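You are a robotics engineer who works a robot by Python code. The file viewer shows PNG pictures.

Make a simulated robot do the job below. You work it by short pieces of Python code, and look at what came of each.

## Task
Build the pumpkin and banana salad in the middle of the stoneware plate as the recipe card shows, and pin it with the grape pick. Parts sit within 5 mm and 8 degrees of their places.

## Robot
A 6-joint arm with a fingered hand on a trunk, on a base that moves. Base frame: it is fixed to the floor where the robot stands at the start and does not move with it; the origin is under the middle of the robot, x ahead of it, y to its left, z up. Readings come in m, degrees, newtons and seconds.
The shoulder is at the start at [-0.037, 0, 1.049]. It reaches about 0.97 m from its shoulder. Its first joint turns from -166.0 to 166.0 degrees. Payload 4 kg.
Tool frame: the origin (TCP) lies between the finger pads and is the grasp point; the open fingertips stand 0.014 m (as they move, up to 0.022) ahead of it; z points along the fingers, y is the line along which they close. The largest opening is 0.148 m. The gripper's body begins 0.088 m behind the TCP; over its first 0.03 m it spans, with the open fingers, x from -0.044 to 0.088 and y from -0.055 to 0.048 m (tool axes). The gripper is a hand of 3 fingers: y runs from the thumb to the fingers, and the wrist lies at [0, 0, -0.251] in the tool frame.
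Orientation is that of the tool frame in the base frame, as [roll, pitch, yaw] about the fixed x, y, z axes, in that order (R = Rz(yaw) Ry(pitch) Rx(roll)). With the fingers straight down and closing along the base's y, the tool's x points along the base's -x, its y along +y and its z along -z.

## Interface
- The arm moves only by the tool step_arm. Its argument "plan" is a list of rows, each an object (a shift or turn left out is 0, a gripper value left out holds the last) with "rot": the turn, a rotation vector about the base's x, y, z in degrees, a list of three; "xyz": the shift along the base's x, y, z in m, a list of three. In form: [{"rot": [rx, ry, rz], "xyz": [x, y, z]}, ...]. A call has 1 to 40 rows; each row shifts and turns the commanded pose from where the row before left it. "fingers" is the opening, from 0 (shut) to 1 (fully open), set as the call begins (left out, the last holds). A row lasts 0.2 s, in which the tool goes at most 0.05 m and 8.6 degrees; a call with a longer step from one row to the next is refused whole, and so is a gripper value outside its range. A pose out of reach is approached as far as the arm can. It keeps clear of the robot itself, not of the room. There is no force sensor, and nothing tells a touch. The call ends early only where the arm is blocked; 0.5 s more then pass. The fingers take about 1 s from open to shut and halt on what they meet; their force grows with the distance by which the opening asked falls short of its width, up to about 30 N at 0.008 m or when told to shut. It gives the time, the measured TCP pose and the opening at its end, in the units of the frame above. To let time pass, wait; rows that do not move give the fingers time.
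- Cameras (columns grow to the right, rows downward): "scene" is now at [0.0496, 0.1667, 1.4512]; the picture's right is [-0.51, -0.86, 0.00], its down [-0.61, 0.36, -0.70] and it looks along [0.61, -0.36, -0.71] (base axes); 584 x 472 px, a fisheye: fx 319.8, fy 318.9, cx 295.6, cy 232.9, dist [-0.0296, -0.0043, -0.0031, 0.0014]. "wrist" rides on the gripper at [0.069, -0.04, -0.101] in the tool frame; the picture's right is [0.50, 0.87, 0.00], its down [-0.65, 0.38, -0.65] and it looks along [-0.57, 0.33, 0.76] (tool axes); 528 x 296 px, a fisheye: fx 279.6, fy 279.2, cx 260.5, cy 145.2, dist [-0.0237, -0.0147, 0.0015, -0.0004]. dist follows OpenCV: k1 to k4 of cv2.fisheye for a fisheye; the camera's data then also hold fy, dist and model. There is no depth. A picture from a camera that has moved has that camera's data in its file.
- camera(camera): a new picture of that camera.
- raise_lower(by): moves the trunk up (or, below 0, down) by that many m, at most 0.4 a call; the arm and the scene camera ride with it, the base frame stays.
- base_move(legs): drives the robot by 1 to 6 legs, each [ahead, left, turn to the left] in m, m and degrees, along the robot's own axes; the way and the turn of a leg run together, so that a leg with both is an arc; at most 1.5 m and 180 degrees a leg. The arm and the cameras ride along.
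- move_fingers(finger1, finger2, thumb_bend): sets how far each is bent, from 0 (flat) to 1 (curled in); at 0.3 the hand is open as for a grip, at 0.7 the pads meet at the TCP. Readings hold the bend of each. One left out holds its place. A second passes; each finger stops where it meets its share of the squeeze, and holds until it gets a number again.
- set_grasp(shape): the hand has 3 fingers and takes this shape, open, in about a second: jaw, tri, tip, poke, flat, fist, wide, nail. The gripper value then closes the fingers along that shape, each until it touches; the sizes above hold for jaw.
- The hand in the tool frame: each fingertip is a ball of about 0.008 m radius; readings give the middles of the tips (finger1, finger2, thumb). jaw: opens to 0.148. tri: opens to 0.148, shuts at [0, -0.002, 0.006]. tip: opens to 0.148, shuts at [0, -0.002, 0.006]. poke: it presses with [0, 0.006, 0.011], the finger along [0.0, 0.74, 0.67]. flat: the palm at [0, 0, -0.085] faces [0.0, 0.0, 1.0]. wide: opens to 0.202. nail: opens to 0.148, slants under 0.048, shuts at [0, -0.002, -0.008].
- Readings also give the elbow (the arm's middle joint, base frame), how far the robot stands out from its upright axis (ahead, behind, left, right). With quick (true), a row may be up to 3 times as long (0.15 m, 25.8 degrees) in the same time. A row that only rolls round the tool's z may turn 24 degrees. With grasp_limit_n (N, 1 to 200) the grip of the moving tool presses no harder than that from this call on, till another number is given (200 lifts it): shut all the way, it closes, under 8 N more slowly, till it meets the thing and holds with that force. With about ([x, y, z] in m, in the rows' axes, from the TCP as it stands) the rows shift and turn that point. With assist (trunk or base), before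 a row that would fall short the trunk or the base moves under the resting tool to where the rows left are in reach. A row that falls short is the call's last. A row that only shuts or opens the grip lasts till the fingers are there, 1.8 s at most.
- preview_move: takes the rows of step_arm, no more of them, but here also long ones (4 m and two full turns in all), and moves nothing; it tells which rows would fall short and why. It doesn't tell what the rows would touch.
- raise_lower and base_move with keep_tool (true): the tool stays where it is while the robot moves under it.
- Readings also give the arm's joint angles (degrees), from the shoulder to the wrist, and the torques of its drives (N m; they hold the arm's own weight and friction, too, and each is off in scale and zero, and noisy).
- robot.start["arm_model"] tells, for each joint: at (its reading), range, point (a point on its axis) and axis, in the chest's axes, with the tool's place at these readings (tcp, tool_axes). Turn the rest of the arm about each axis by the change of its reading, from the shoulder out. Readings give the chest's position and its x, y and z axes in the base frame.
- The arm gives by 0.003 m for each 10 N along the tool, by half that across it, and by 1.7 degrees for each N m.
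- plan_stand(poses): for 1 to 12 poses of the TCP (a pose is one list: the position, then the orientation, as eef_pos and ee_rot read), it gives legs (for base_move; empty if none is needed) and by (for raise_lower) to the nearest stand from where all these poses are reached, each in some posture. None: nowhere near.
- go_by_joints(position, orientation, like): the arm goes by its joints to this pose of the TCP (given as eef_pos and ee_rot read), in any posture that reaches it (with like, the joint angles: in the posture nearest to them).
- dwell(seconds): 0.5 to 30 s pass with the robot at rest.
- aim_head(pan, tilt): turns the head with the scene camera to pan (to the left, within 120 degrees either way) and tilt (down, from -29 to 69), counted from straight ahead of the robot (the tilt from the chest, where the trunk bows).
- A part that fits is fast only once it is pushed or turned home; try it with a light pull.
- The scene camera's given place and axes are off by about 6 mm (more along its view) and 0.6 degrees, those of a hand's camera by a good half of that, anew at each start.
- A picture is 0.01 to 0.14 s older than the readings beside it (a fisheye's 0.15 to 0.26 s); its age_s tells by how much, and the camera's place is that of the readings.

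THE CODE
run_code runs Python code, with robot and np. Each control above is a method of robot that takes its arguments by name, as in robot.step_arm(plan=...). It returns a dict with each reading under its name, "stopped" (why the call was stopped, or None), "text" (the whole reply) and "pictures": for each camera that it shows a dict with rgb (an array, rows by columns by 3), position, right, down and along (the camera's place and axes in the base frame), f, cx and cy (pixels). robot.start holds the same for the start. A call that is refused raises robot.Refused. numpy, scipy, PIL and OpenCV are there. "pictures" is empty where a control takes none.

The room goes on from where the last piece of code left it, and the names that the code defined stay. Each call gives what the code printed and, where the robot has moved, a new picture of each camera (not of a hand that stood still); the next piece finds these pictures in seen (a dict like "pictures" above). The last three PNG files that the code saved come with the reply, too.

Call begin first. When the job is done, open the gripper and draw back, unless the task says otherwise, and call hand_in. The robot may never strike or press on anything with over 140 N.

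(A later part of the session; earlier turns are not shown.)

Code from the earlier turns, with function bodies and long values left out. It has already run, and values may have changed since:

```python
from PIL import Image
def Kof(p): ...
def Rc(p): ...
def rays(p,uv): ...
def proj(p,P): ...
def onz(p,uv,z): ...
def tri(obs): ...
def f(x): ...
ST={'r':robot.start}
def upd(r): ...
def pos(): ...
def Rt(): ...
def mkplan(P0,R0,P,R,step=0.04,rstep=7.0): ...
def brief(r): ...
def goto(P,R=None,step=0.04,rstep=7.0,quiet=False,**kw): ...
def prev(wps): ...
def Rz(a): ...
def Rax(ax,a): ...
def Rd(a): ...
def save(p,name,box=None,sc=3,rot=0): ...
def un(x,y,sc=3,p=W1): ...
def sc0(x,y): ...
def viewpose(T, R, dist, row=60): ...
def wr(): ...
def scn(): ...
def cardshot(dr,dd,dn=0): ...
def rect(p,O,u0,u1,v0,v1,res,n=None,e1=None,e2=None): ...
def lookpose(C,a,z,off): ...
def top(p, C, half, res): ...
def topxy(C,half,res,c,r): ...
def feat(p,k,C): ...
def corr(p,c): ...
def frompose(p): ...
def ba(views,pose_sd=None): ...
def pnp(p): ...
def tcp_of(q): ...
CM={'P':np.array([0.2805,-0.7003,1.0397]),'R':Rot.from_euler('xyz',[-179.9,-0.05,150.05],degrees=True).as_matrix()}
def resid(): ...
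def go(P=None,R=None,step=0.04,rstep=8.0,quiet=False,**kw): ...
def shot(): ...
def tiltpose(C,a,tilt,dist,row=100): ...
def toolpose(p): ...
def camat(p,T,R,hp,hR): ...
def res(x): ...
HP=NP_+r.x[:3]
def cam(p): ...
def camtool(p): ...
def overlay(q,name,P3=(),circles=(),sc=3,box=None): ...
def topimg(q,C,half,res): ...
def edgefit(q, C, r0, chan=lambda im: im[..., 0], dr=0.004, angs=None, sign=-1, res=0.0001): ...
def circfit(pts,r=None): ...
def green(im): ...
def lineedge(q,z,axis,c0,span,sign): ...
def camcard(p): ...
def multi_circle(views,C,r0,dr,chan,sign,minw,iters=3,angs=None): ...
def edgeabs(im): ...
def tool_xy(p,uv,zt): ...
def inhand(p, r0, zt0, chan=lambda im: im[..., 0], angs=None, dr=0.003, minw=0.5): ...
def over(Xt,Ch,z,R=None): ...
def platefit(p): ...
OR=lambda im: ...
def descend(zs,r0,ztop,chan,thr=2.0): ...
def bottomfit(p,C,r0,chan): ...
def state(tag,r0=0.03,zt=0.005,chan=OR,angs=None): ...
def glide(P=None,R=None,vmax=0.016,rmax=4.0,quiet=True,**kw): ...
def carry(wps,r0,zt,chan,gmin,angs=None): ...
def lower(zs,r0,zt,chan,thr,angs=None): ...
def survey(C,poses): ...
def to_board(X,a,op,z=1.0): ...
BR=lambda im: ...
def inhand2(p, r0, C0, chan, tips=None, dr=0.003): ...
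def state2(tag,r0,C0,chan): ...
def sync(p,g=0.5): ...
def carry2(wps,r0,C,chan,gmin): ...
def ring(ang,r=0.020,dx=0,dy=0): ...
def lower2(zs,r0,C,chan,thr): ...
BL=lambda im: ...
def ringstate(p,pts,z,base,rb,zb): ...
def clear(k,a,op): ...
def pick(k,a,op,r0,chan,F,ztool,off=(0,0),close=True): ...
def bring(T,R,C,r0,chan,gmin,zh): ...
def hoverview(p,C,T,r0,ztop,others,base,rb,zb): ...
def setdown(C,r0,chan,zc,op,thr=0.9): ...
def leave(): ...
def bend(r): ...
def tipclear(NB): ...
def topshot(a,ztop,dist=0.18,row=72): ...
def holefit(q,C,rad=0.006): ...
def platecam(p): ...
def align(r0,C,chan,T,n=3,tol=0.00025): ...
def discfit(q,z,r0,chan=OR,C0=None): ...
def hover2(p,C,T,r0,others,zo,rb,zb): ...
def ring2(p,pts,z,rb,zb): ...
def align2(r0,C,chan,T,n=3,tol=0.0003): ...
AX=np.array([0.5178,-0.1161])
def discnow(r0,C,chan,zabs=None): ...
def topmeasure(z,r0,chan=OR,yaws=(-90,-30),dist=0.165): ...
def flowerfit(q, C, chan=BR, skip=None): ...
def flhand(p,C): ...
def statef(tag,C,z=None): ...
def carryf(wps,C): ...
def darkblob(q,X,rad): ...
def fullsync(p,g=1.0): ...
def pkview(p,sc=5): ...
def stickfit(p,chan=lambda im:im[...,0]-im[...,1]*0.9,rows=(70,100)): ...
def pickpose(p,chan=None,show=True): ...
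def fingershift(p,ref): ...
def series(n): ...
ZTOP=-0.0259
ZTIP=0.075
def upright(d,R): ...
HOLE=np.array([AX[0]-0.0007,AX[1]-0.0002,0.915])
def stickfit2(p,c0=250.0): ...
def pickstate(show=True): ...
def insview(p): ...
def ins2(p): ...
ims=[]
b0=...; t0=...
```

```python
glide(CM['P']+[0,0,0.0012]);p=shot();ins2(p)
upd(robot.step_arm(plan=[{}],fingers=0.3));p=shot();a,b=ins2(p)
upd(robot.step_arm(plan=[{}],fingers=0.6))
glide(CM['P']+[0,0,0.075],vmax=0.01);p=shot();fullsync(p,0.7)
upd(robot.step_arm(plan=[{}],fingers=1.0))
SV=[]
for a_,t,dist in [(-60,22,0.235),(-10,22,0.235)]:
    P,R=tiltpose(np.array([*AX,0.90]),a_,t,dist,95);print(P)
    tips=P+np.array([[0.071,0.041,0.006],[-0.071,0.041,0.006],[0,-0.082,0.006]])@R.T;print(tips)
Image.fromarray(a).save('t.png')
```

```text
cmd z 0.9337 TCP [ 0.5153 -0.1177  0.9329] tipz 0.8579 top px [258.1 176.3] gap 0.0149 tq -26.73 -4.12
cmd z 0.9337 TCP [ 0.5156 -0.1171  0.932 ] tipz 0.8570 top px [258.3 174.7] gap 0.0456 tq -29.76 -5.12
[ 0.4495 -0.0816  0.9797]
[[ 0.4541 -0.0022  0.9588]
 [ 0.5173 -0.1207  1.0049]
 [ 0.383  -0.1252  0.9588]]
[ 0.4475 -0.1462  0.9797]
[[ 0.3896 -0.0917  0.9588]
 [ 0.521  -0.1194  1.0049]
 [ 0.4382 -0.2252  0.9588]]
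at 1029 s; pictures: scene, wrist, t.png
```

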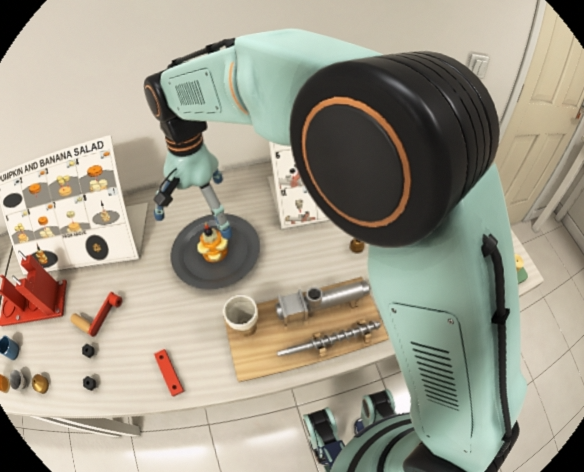

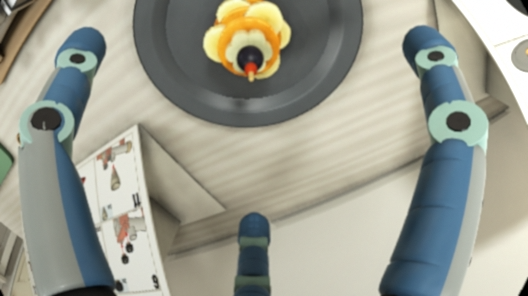

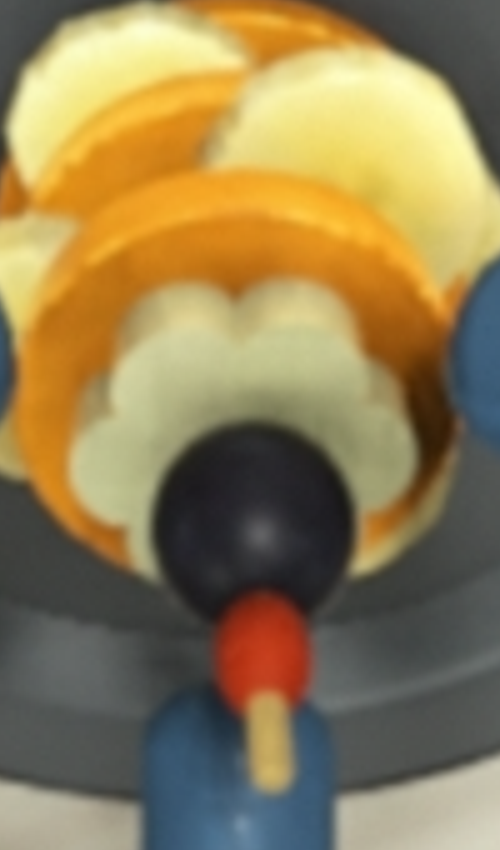

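```python
wps=[]
for a_,t,dist in [(-70,38,0.25),(-95,20,0.25)]:
    P,R=tiltpose(np.array([*AX,0.90]),a_,t,dist,100)
    print(P,P+np.array([[0.071,0.041,0.006],[-0.071,0.041,0.006],[0,-0.082,0.006]])@R.T,P+R@HP);wps.append((P,R))
glide((0.46,-0.07,1.04),Rd(-65),vmax=0.02)
prev([(wps[0][0]+[0,0,0.04],wps[0][1])]+wps)
glide(wps[0][0]+[0,0,0.04],wps[0][1],vmax=0.02,rmax=3);glide(*wps[0]);p=shot();fullsync(p,0.5);SV.append(p)
save(p,'s1.png',box=(170,20,360,170),sc=7,rot=180)
glide(*wps[1],rmax=3);p=shot();fullsync(p,0.5);SV.append(p)
save(p,'s2.png',box=(170,20,360,170),sc=7,rot=180)
```

```text
[ 0.4299 -0.0482  0.9569] [[ 0.4536  0.0246  0.9269]
 [ 0.4822 -0.0921  1.0026]
 [ 0.3623 -0.0842  0.9269]] [0.3431 0.0296 0.987 ]
[ 0.4765 -0.0383  0.9884] [[ 0.5255  0.0248  0.9687]
 [ 0.51   -0.11    1.0108]
 [ 0.3968 -0.0352  0.9687]] [0.4371 0.0553 1.053 ]
every row is in reach
fingertips at the last pose, as now bent (base frame): [[0.525, 0.024, 0.969], [0.509, -0.11, 1.011], [0.396, -0.035, 0.97]]
at 1040 s; pictures: scene, wrist, s1.png, s2.png
```

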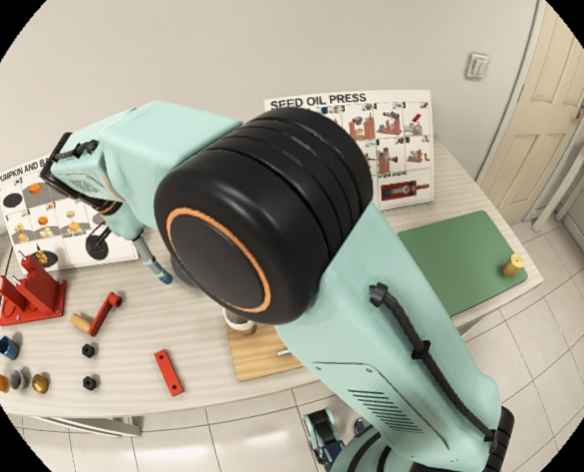

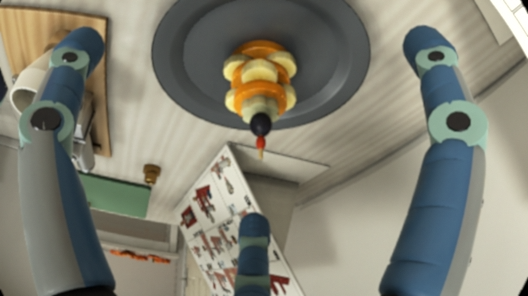

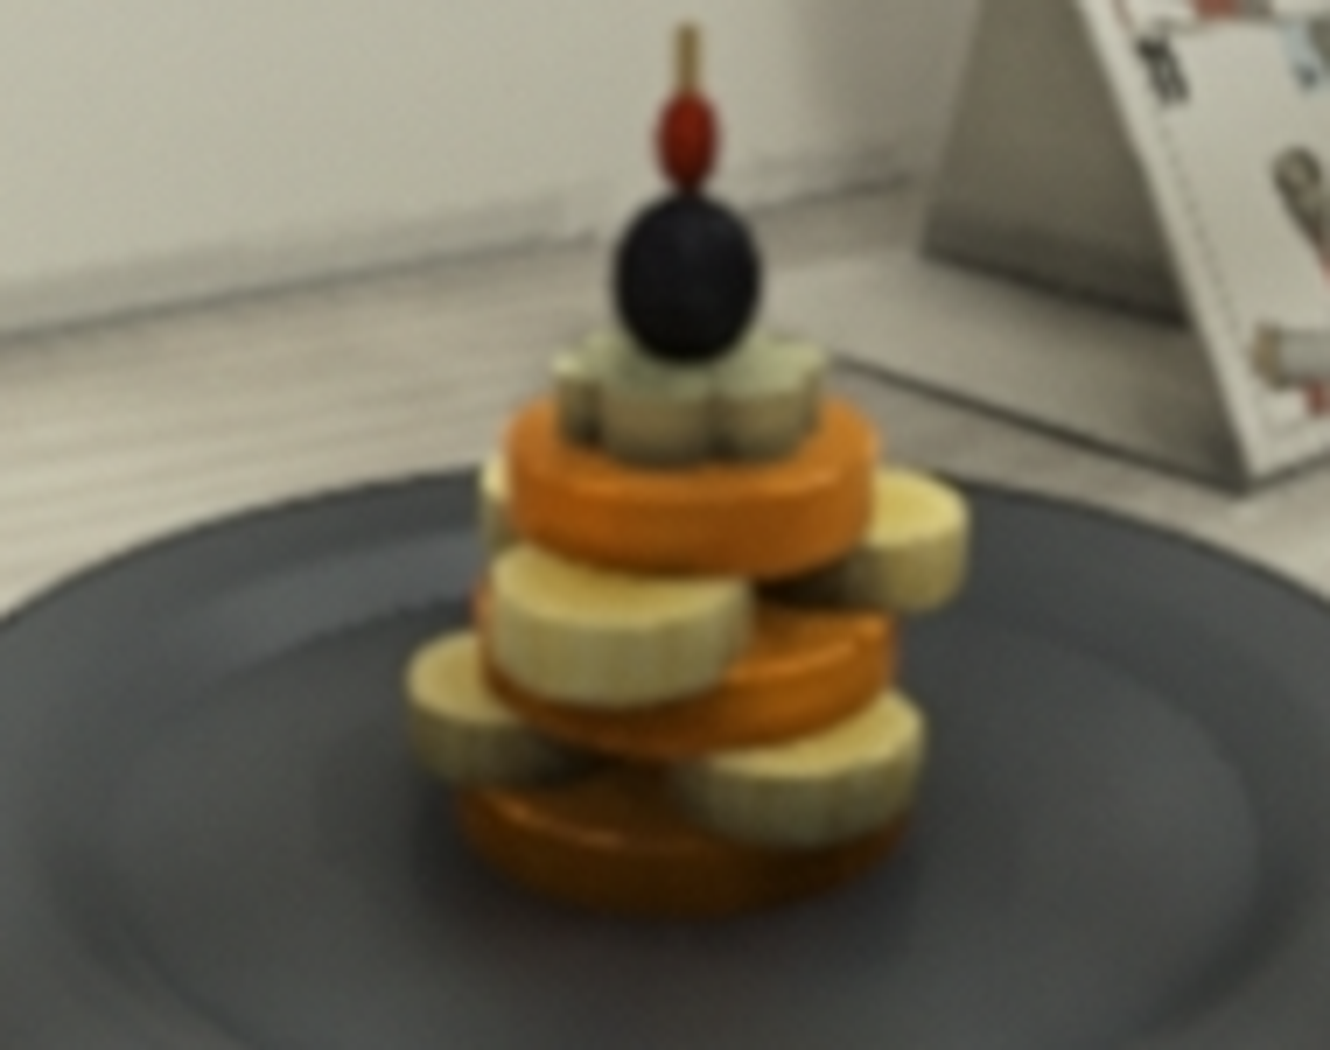

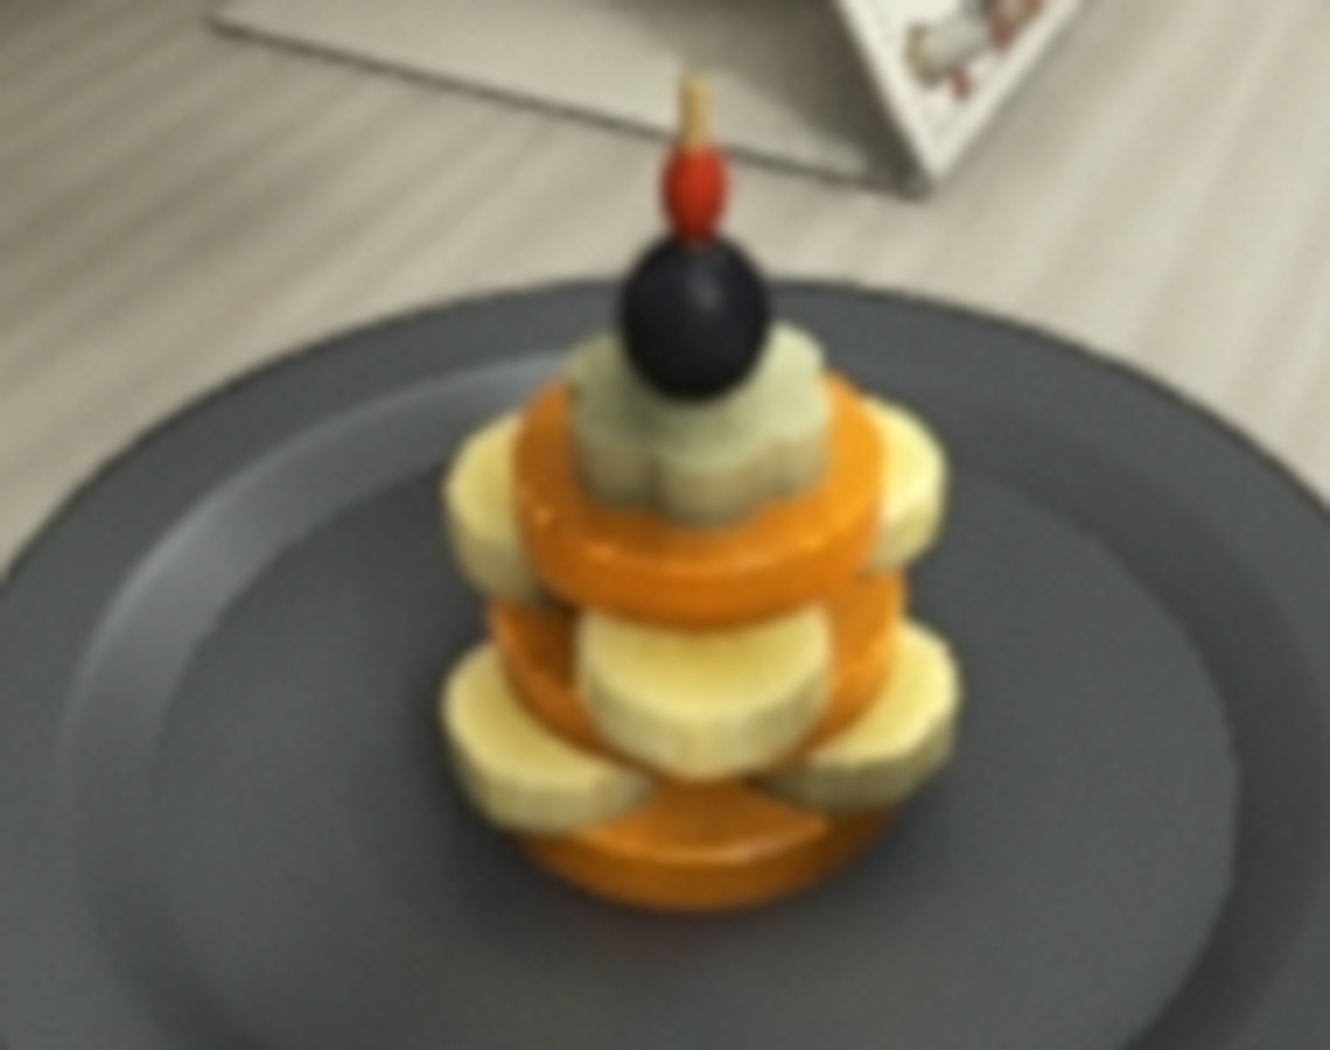

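```python
print(CM['P'])
r=glide(CM['P']+np.array([0,0,0.10]),CM['R'])
print(CM['P'])
try:
    print(r['text'][:1500])
except Exception as e:
    print(type(r), e)
```

```text
[ 0.4765 -0.0382  0.9879]
[ 0.4765 -0.0382  1.0879]
clock: 1042.6
eef_pos: [0.4772, -0.0386, 1.0874]
ee_rot: [169.4, 17.0, 83.6]
finger_gap: 0.1465
shape: tri
bend: [0.3, 0.3, 0.31]
fingertips: [[0.0706, 0.041, 0.0055], [-0.0708, 0.0407, 0.0058], [0.0005, -0.0819, 0.0042]]
joint angles: [-46.1, 32.6, 0.0, 54.6, -26.0, 92.7, 51.1]
joint torques: [-2.94, -30.29, 1.23, -4.95, -0.29, 0.09, -0.1]
elbow: [0.193, -0.21, 1.3109]
joints allow a turn about the tool's z of: [120.0, -220.0]
trunk travel left (down, up): [-0.202, 0.115]
robot x, y, heading: [0.0206, -0.3756, -0.1]
stands out: [0.517, 0.308, 0.48, 0.26]
chest position: [-0.0463, -0.3764, 1.057]
chest axes: [[0.984, -0.0044, -0.1781], [0.0045, 1.0, 0.0], [0.1781, -0.0008, 0.984]]
head pan, tilt: [-14.9, 52.1]
at 1043 s; pictures: scene, wrist
```

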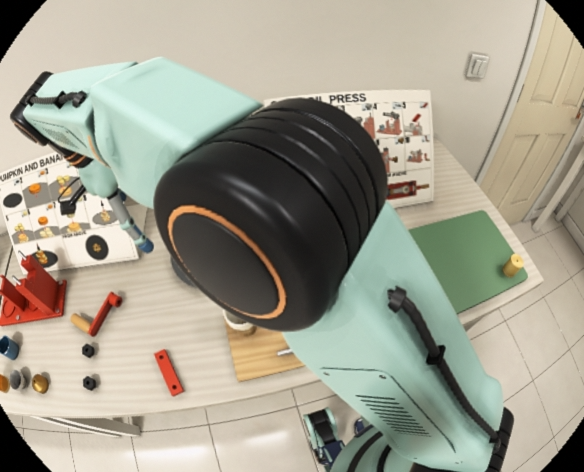

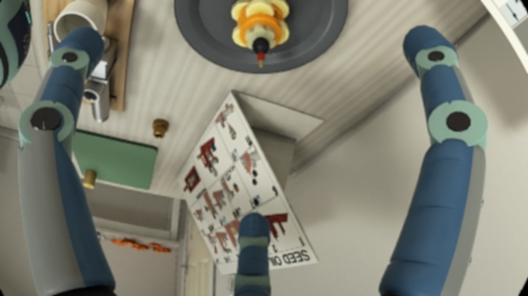

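```python
r=glide((0.40,-0.15,1.15),Rd(-75),vmax=0.03)
print(r['stopped'],r['eef_pos'])
r=glide((0.33,-0.45,1.15),Rd(-60),vmax=0.03)
print(r['stopped'],r['eef_pos'])
r=robot.aim_head(pan=10,tilt=45)
robot.dwell(seconds=5)
p=robot.camera(camera='scene')['pictures']['scene']
from PIL import Image
Image.fromarray(p['rgb']).resize((1168,944),Image.LANCZOS).save('final_scene.png')
```

```text
None [0.4012, -0.1513, 1.1498]
None [0.3301, -0.4507, 1.1505]
at 1055 s; pictures: scene, wrist, final_scene.png
```

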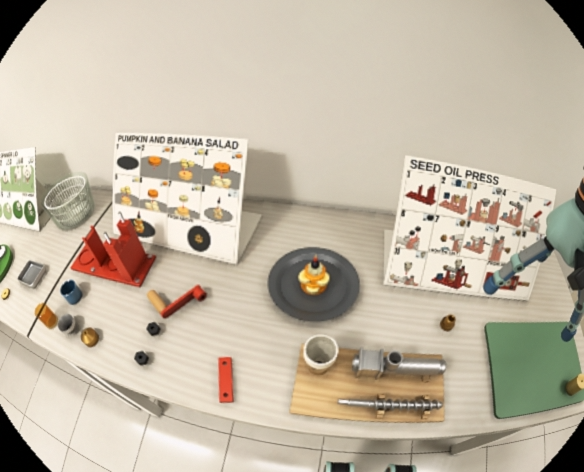

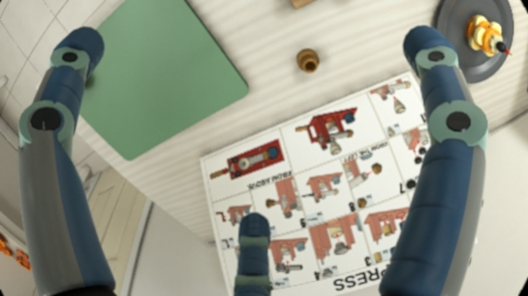

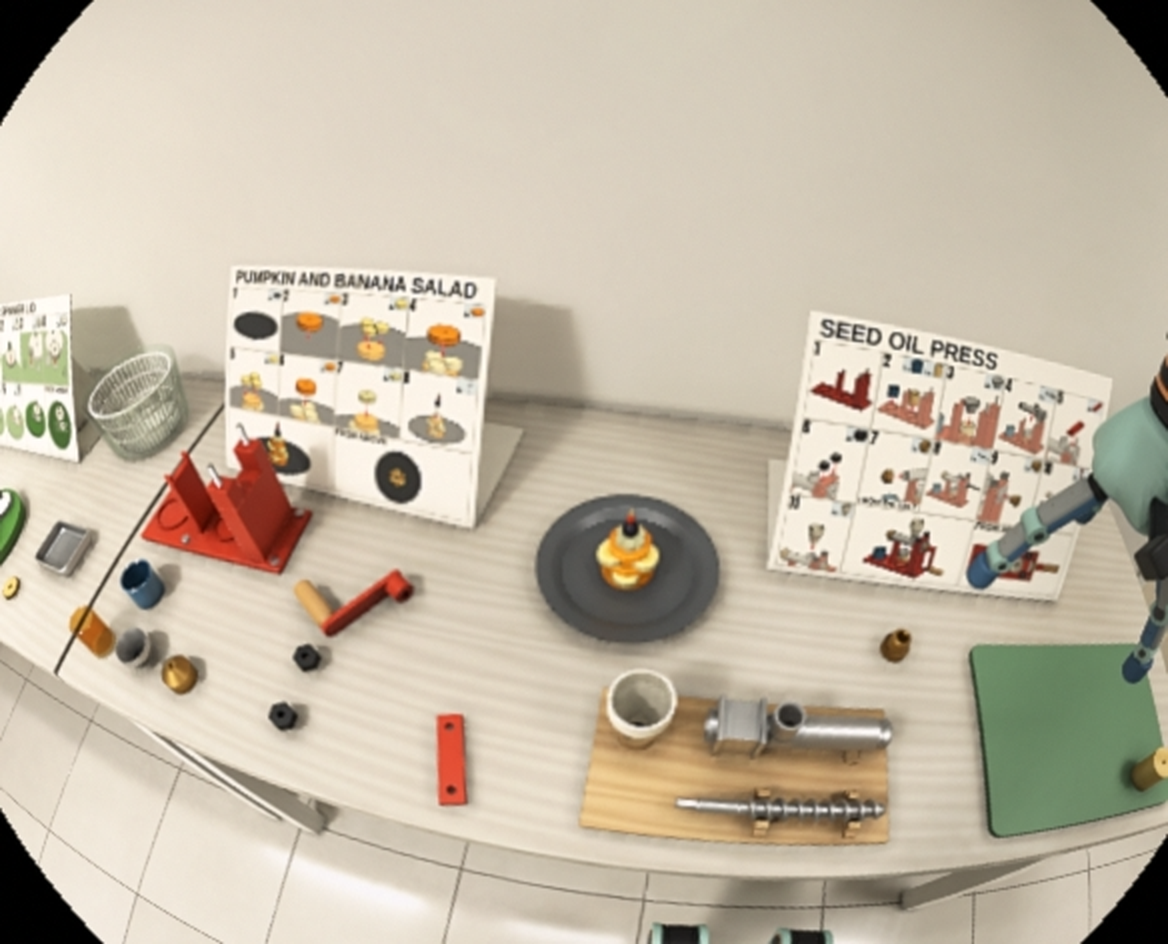

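Request:
hand_in()

```text
Handed in.
```

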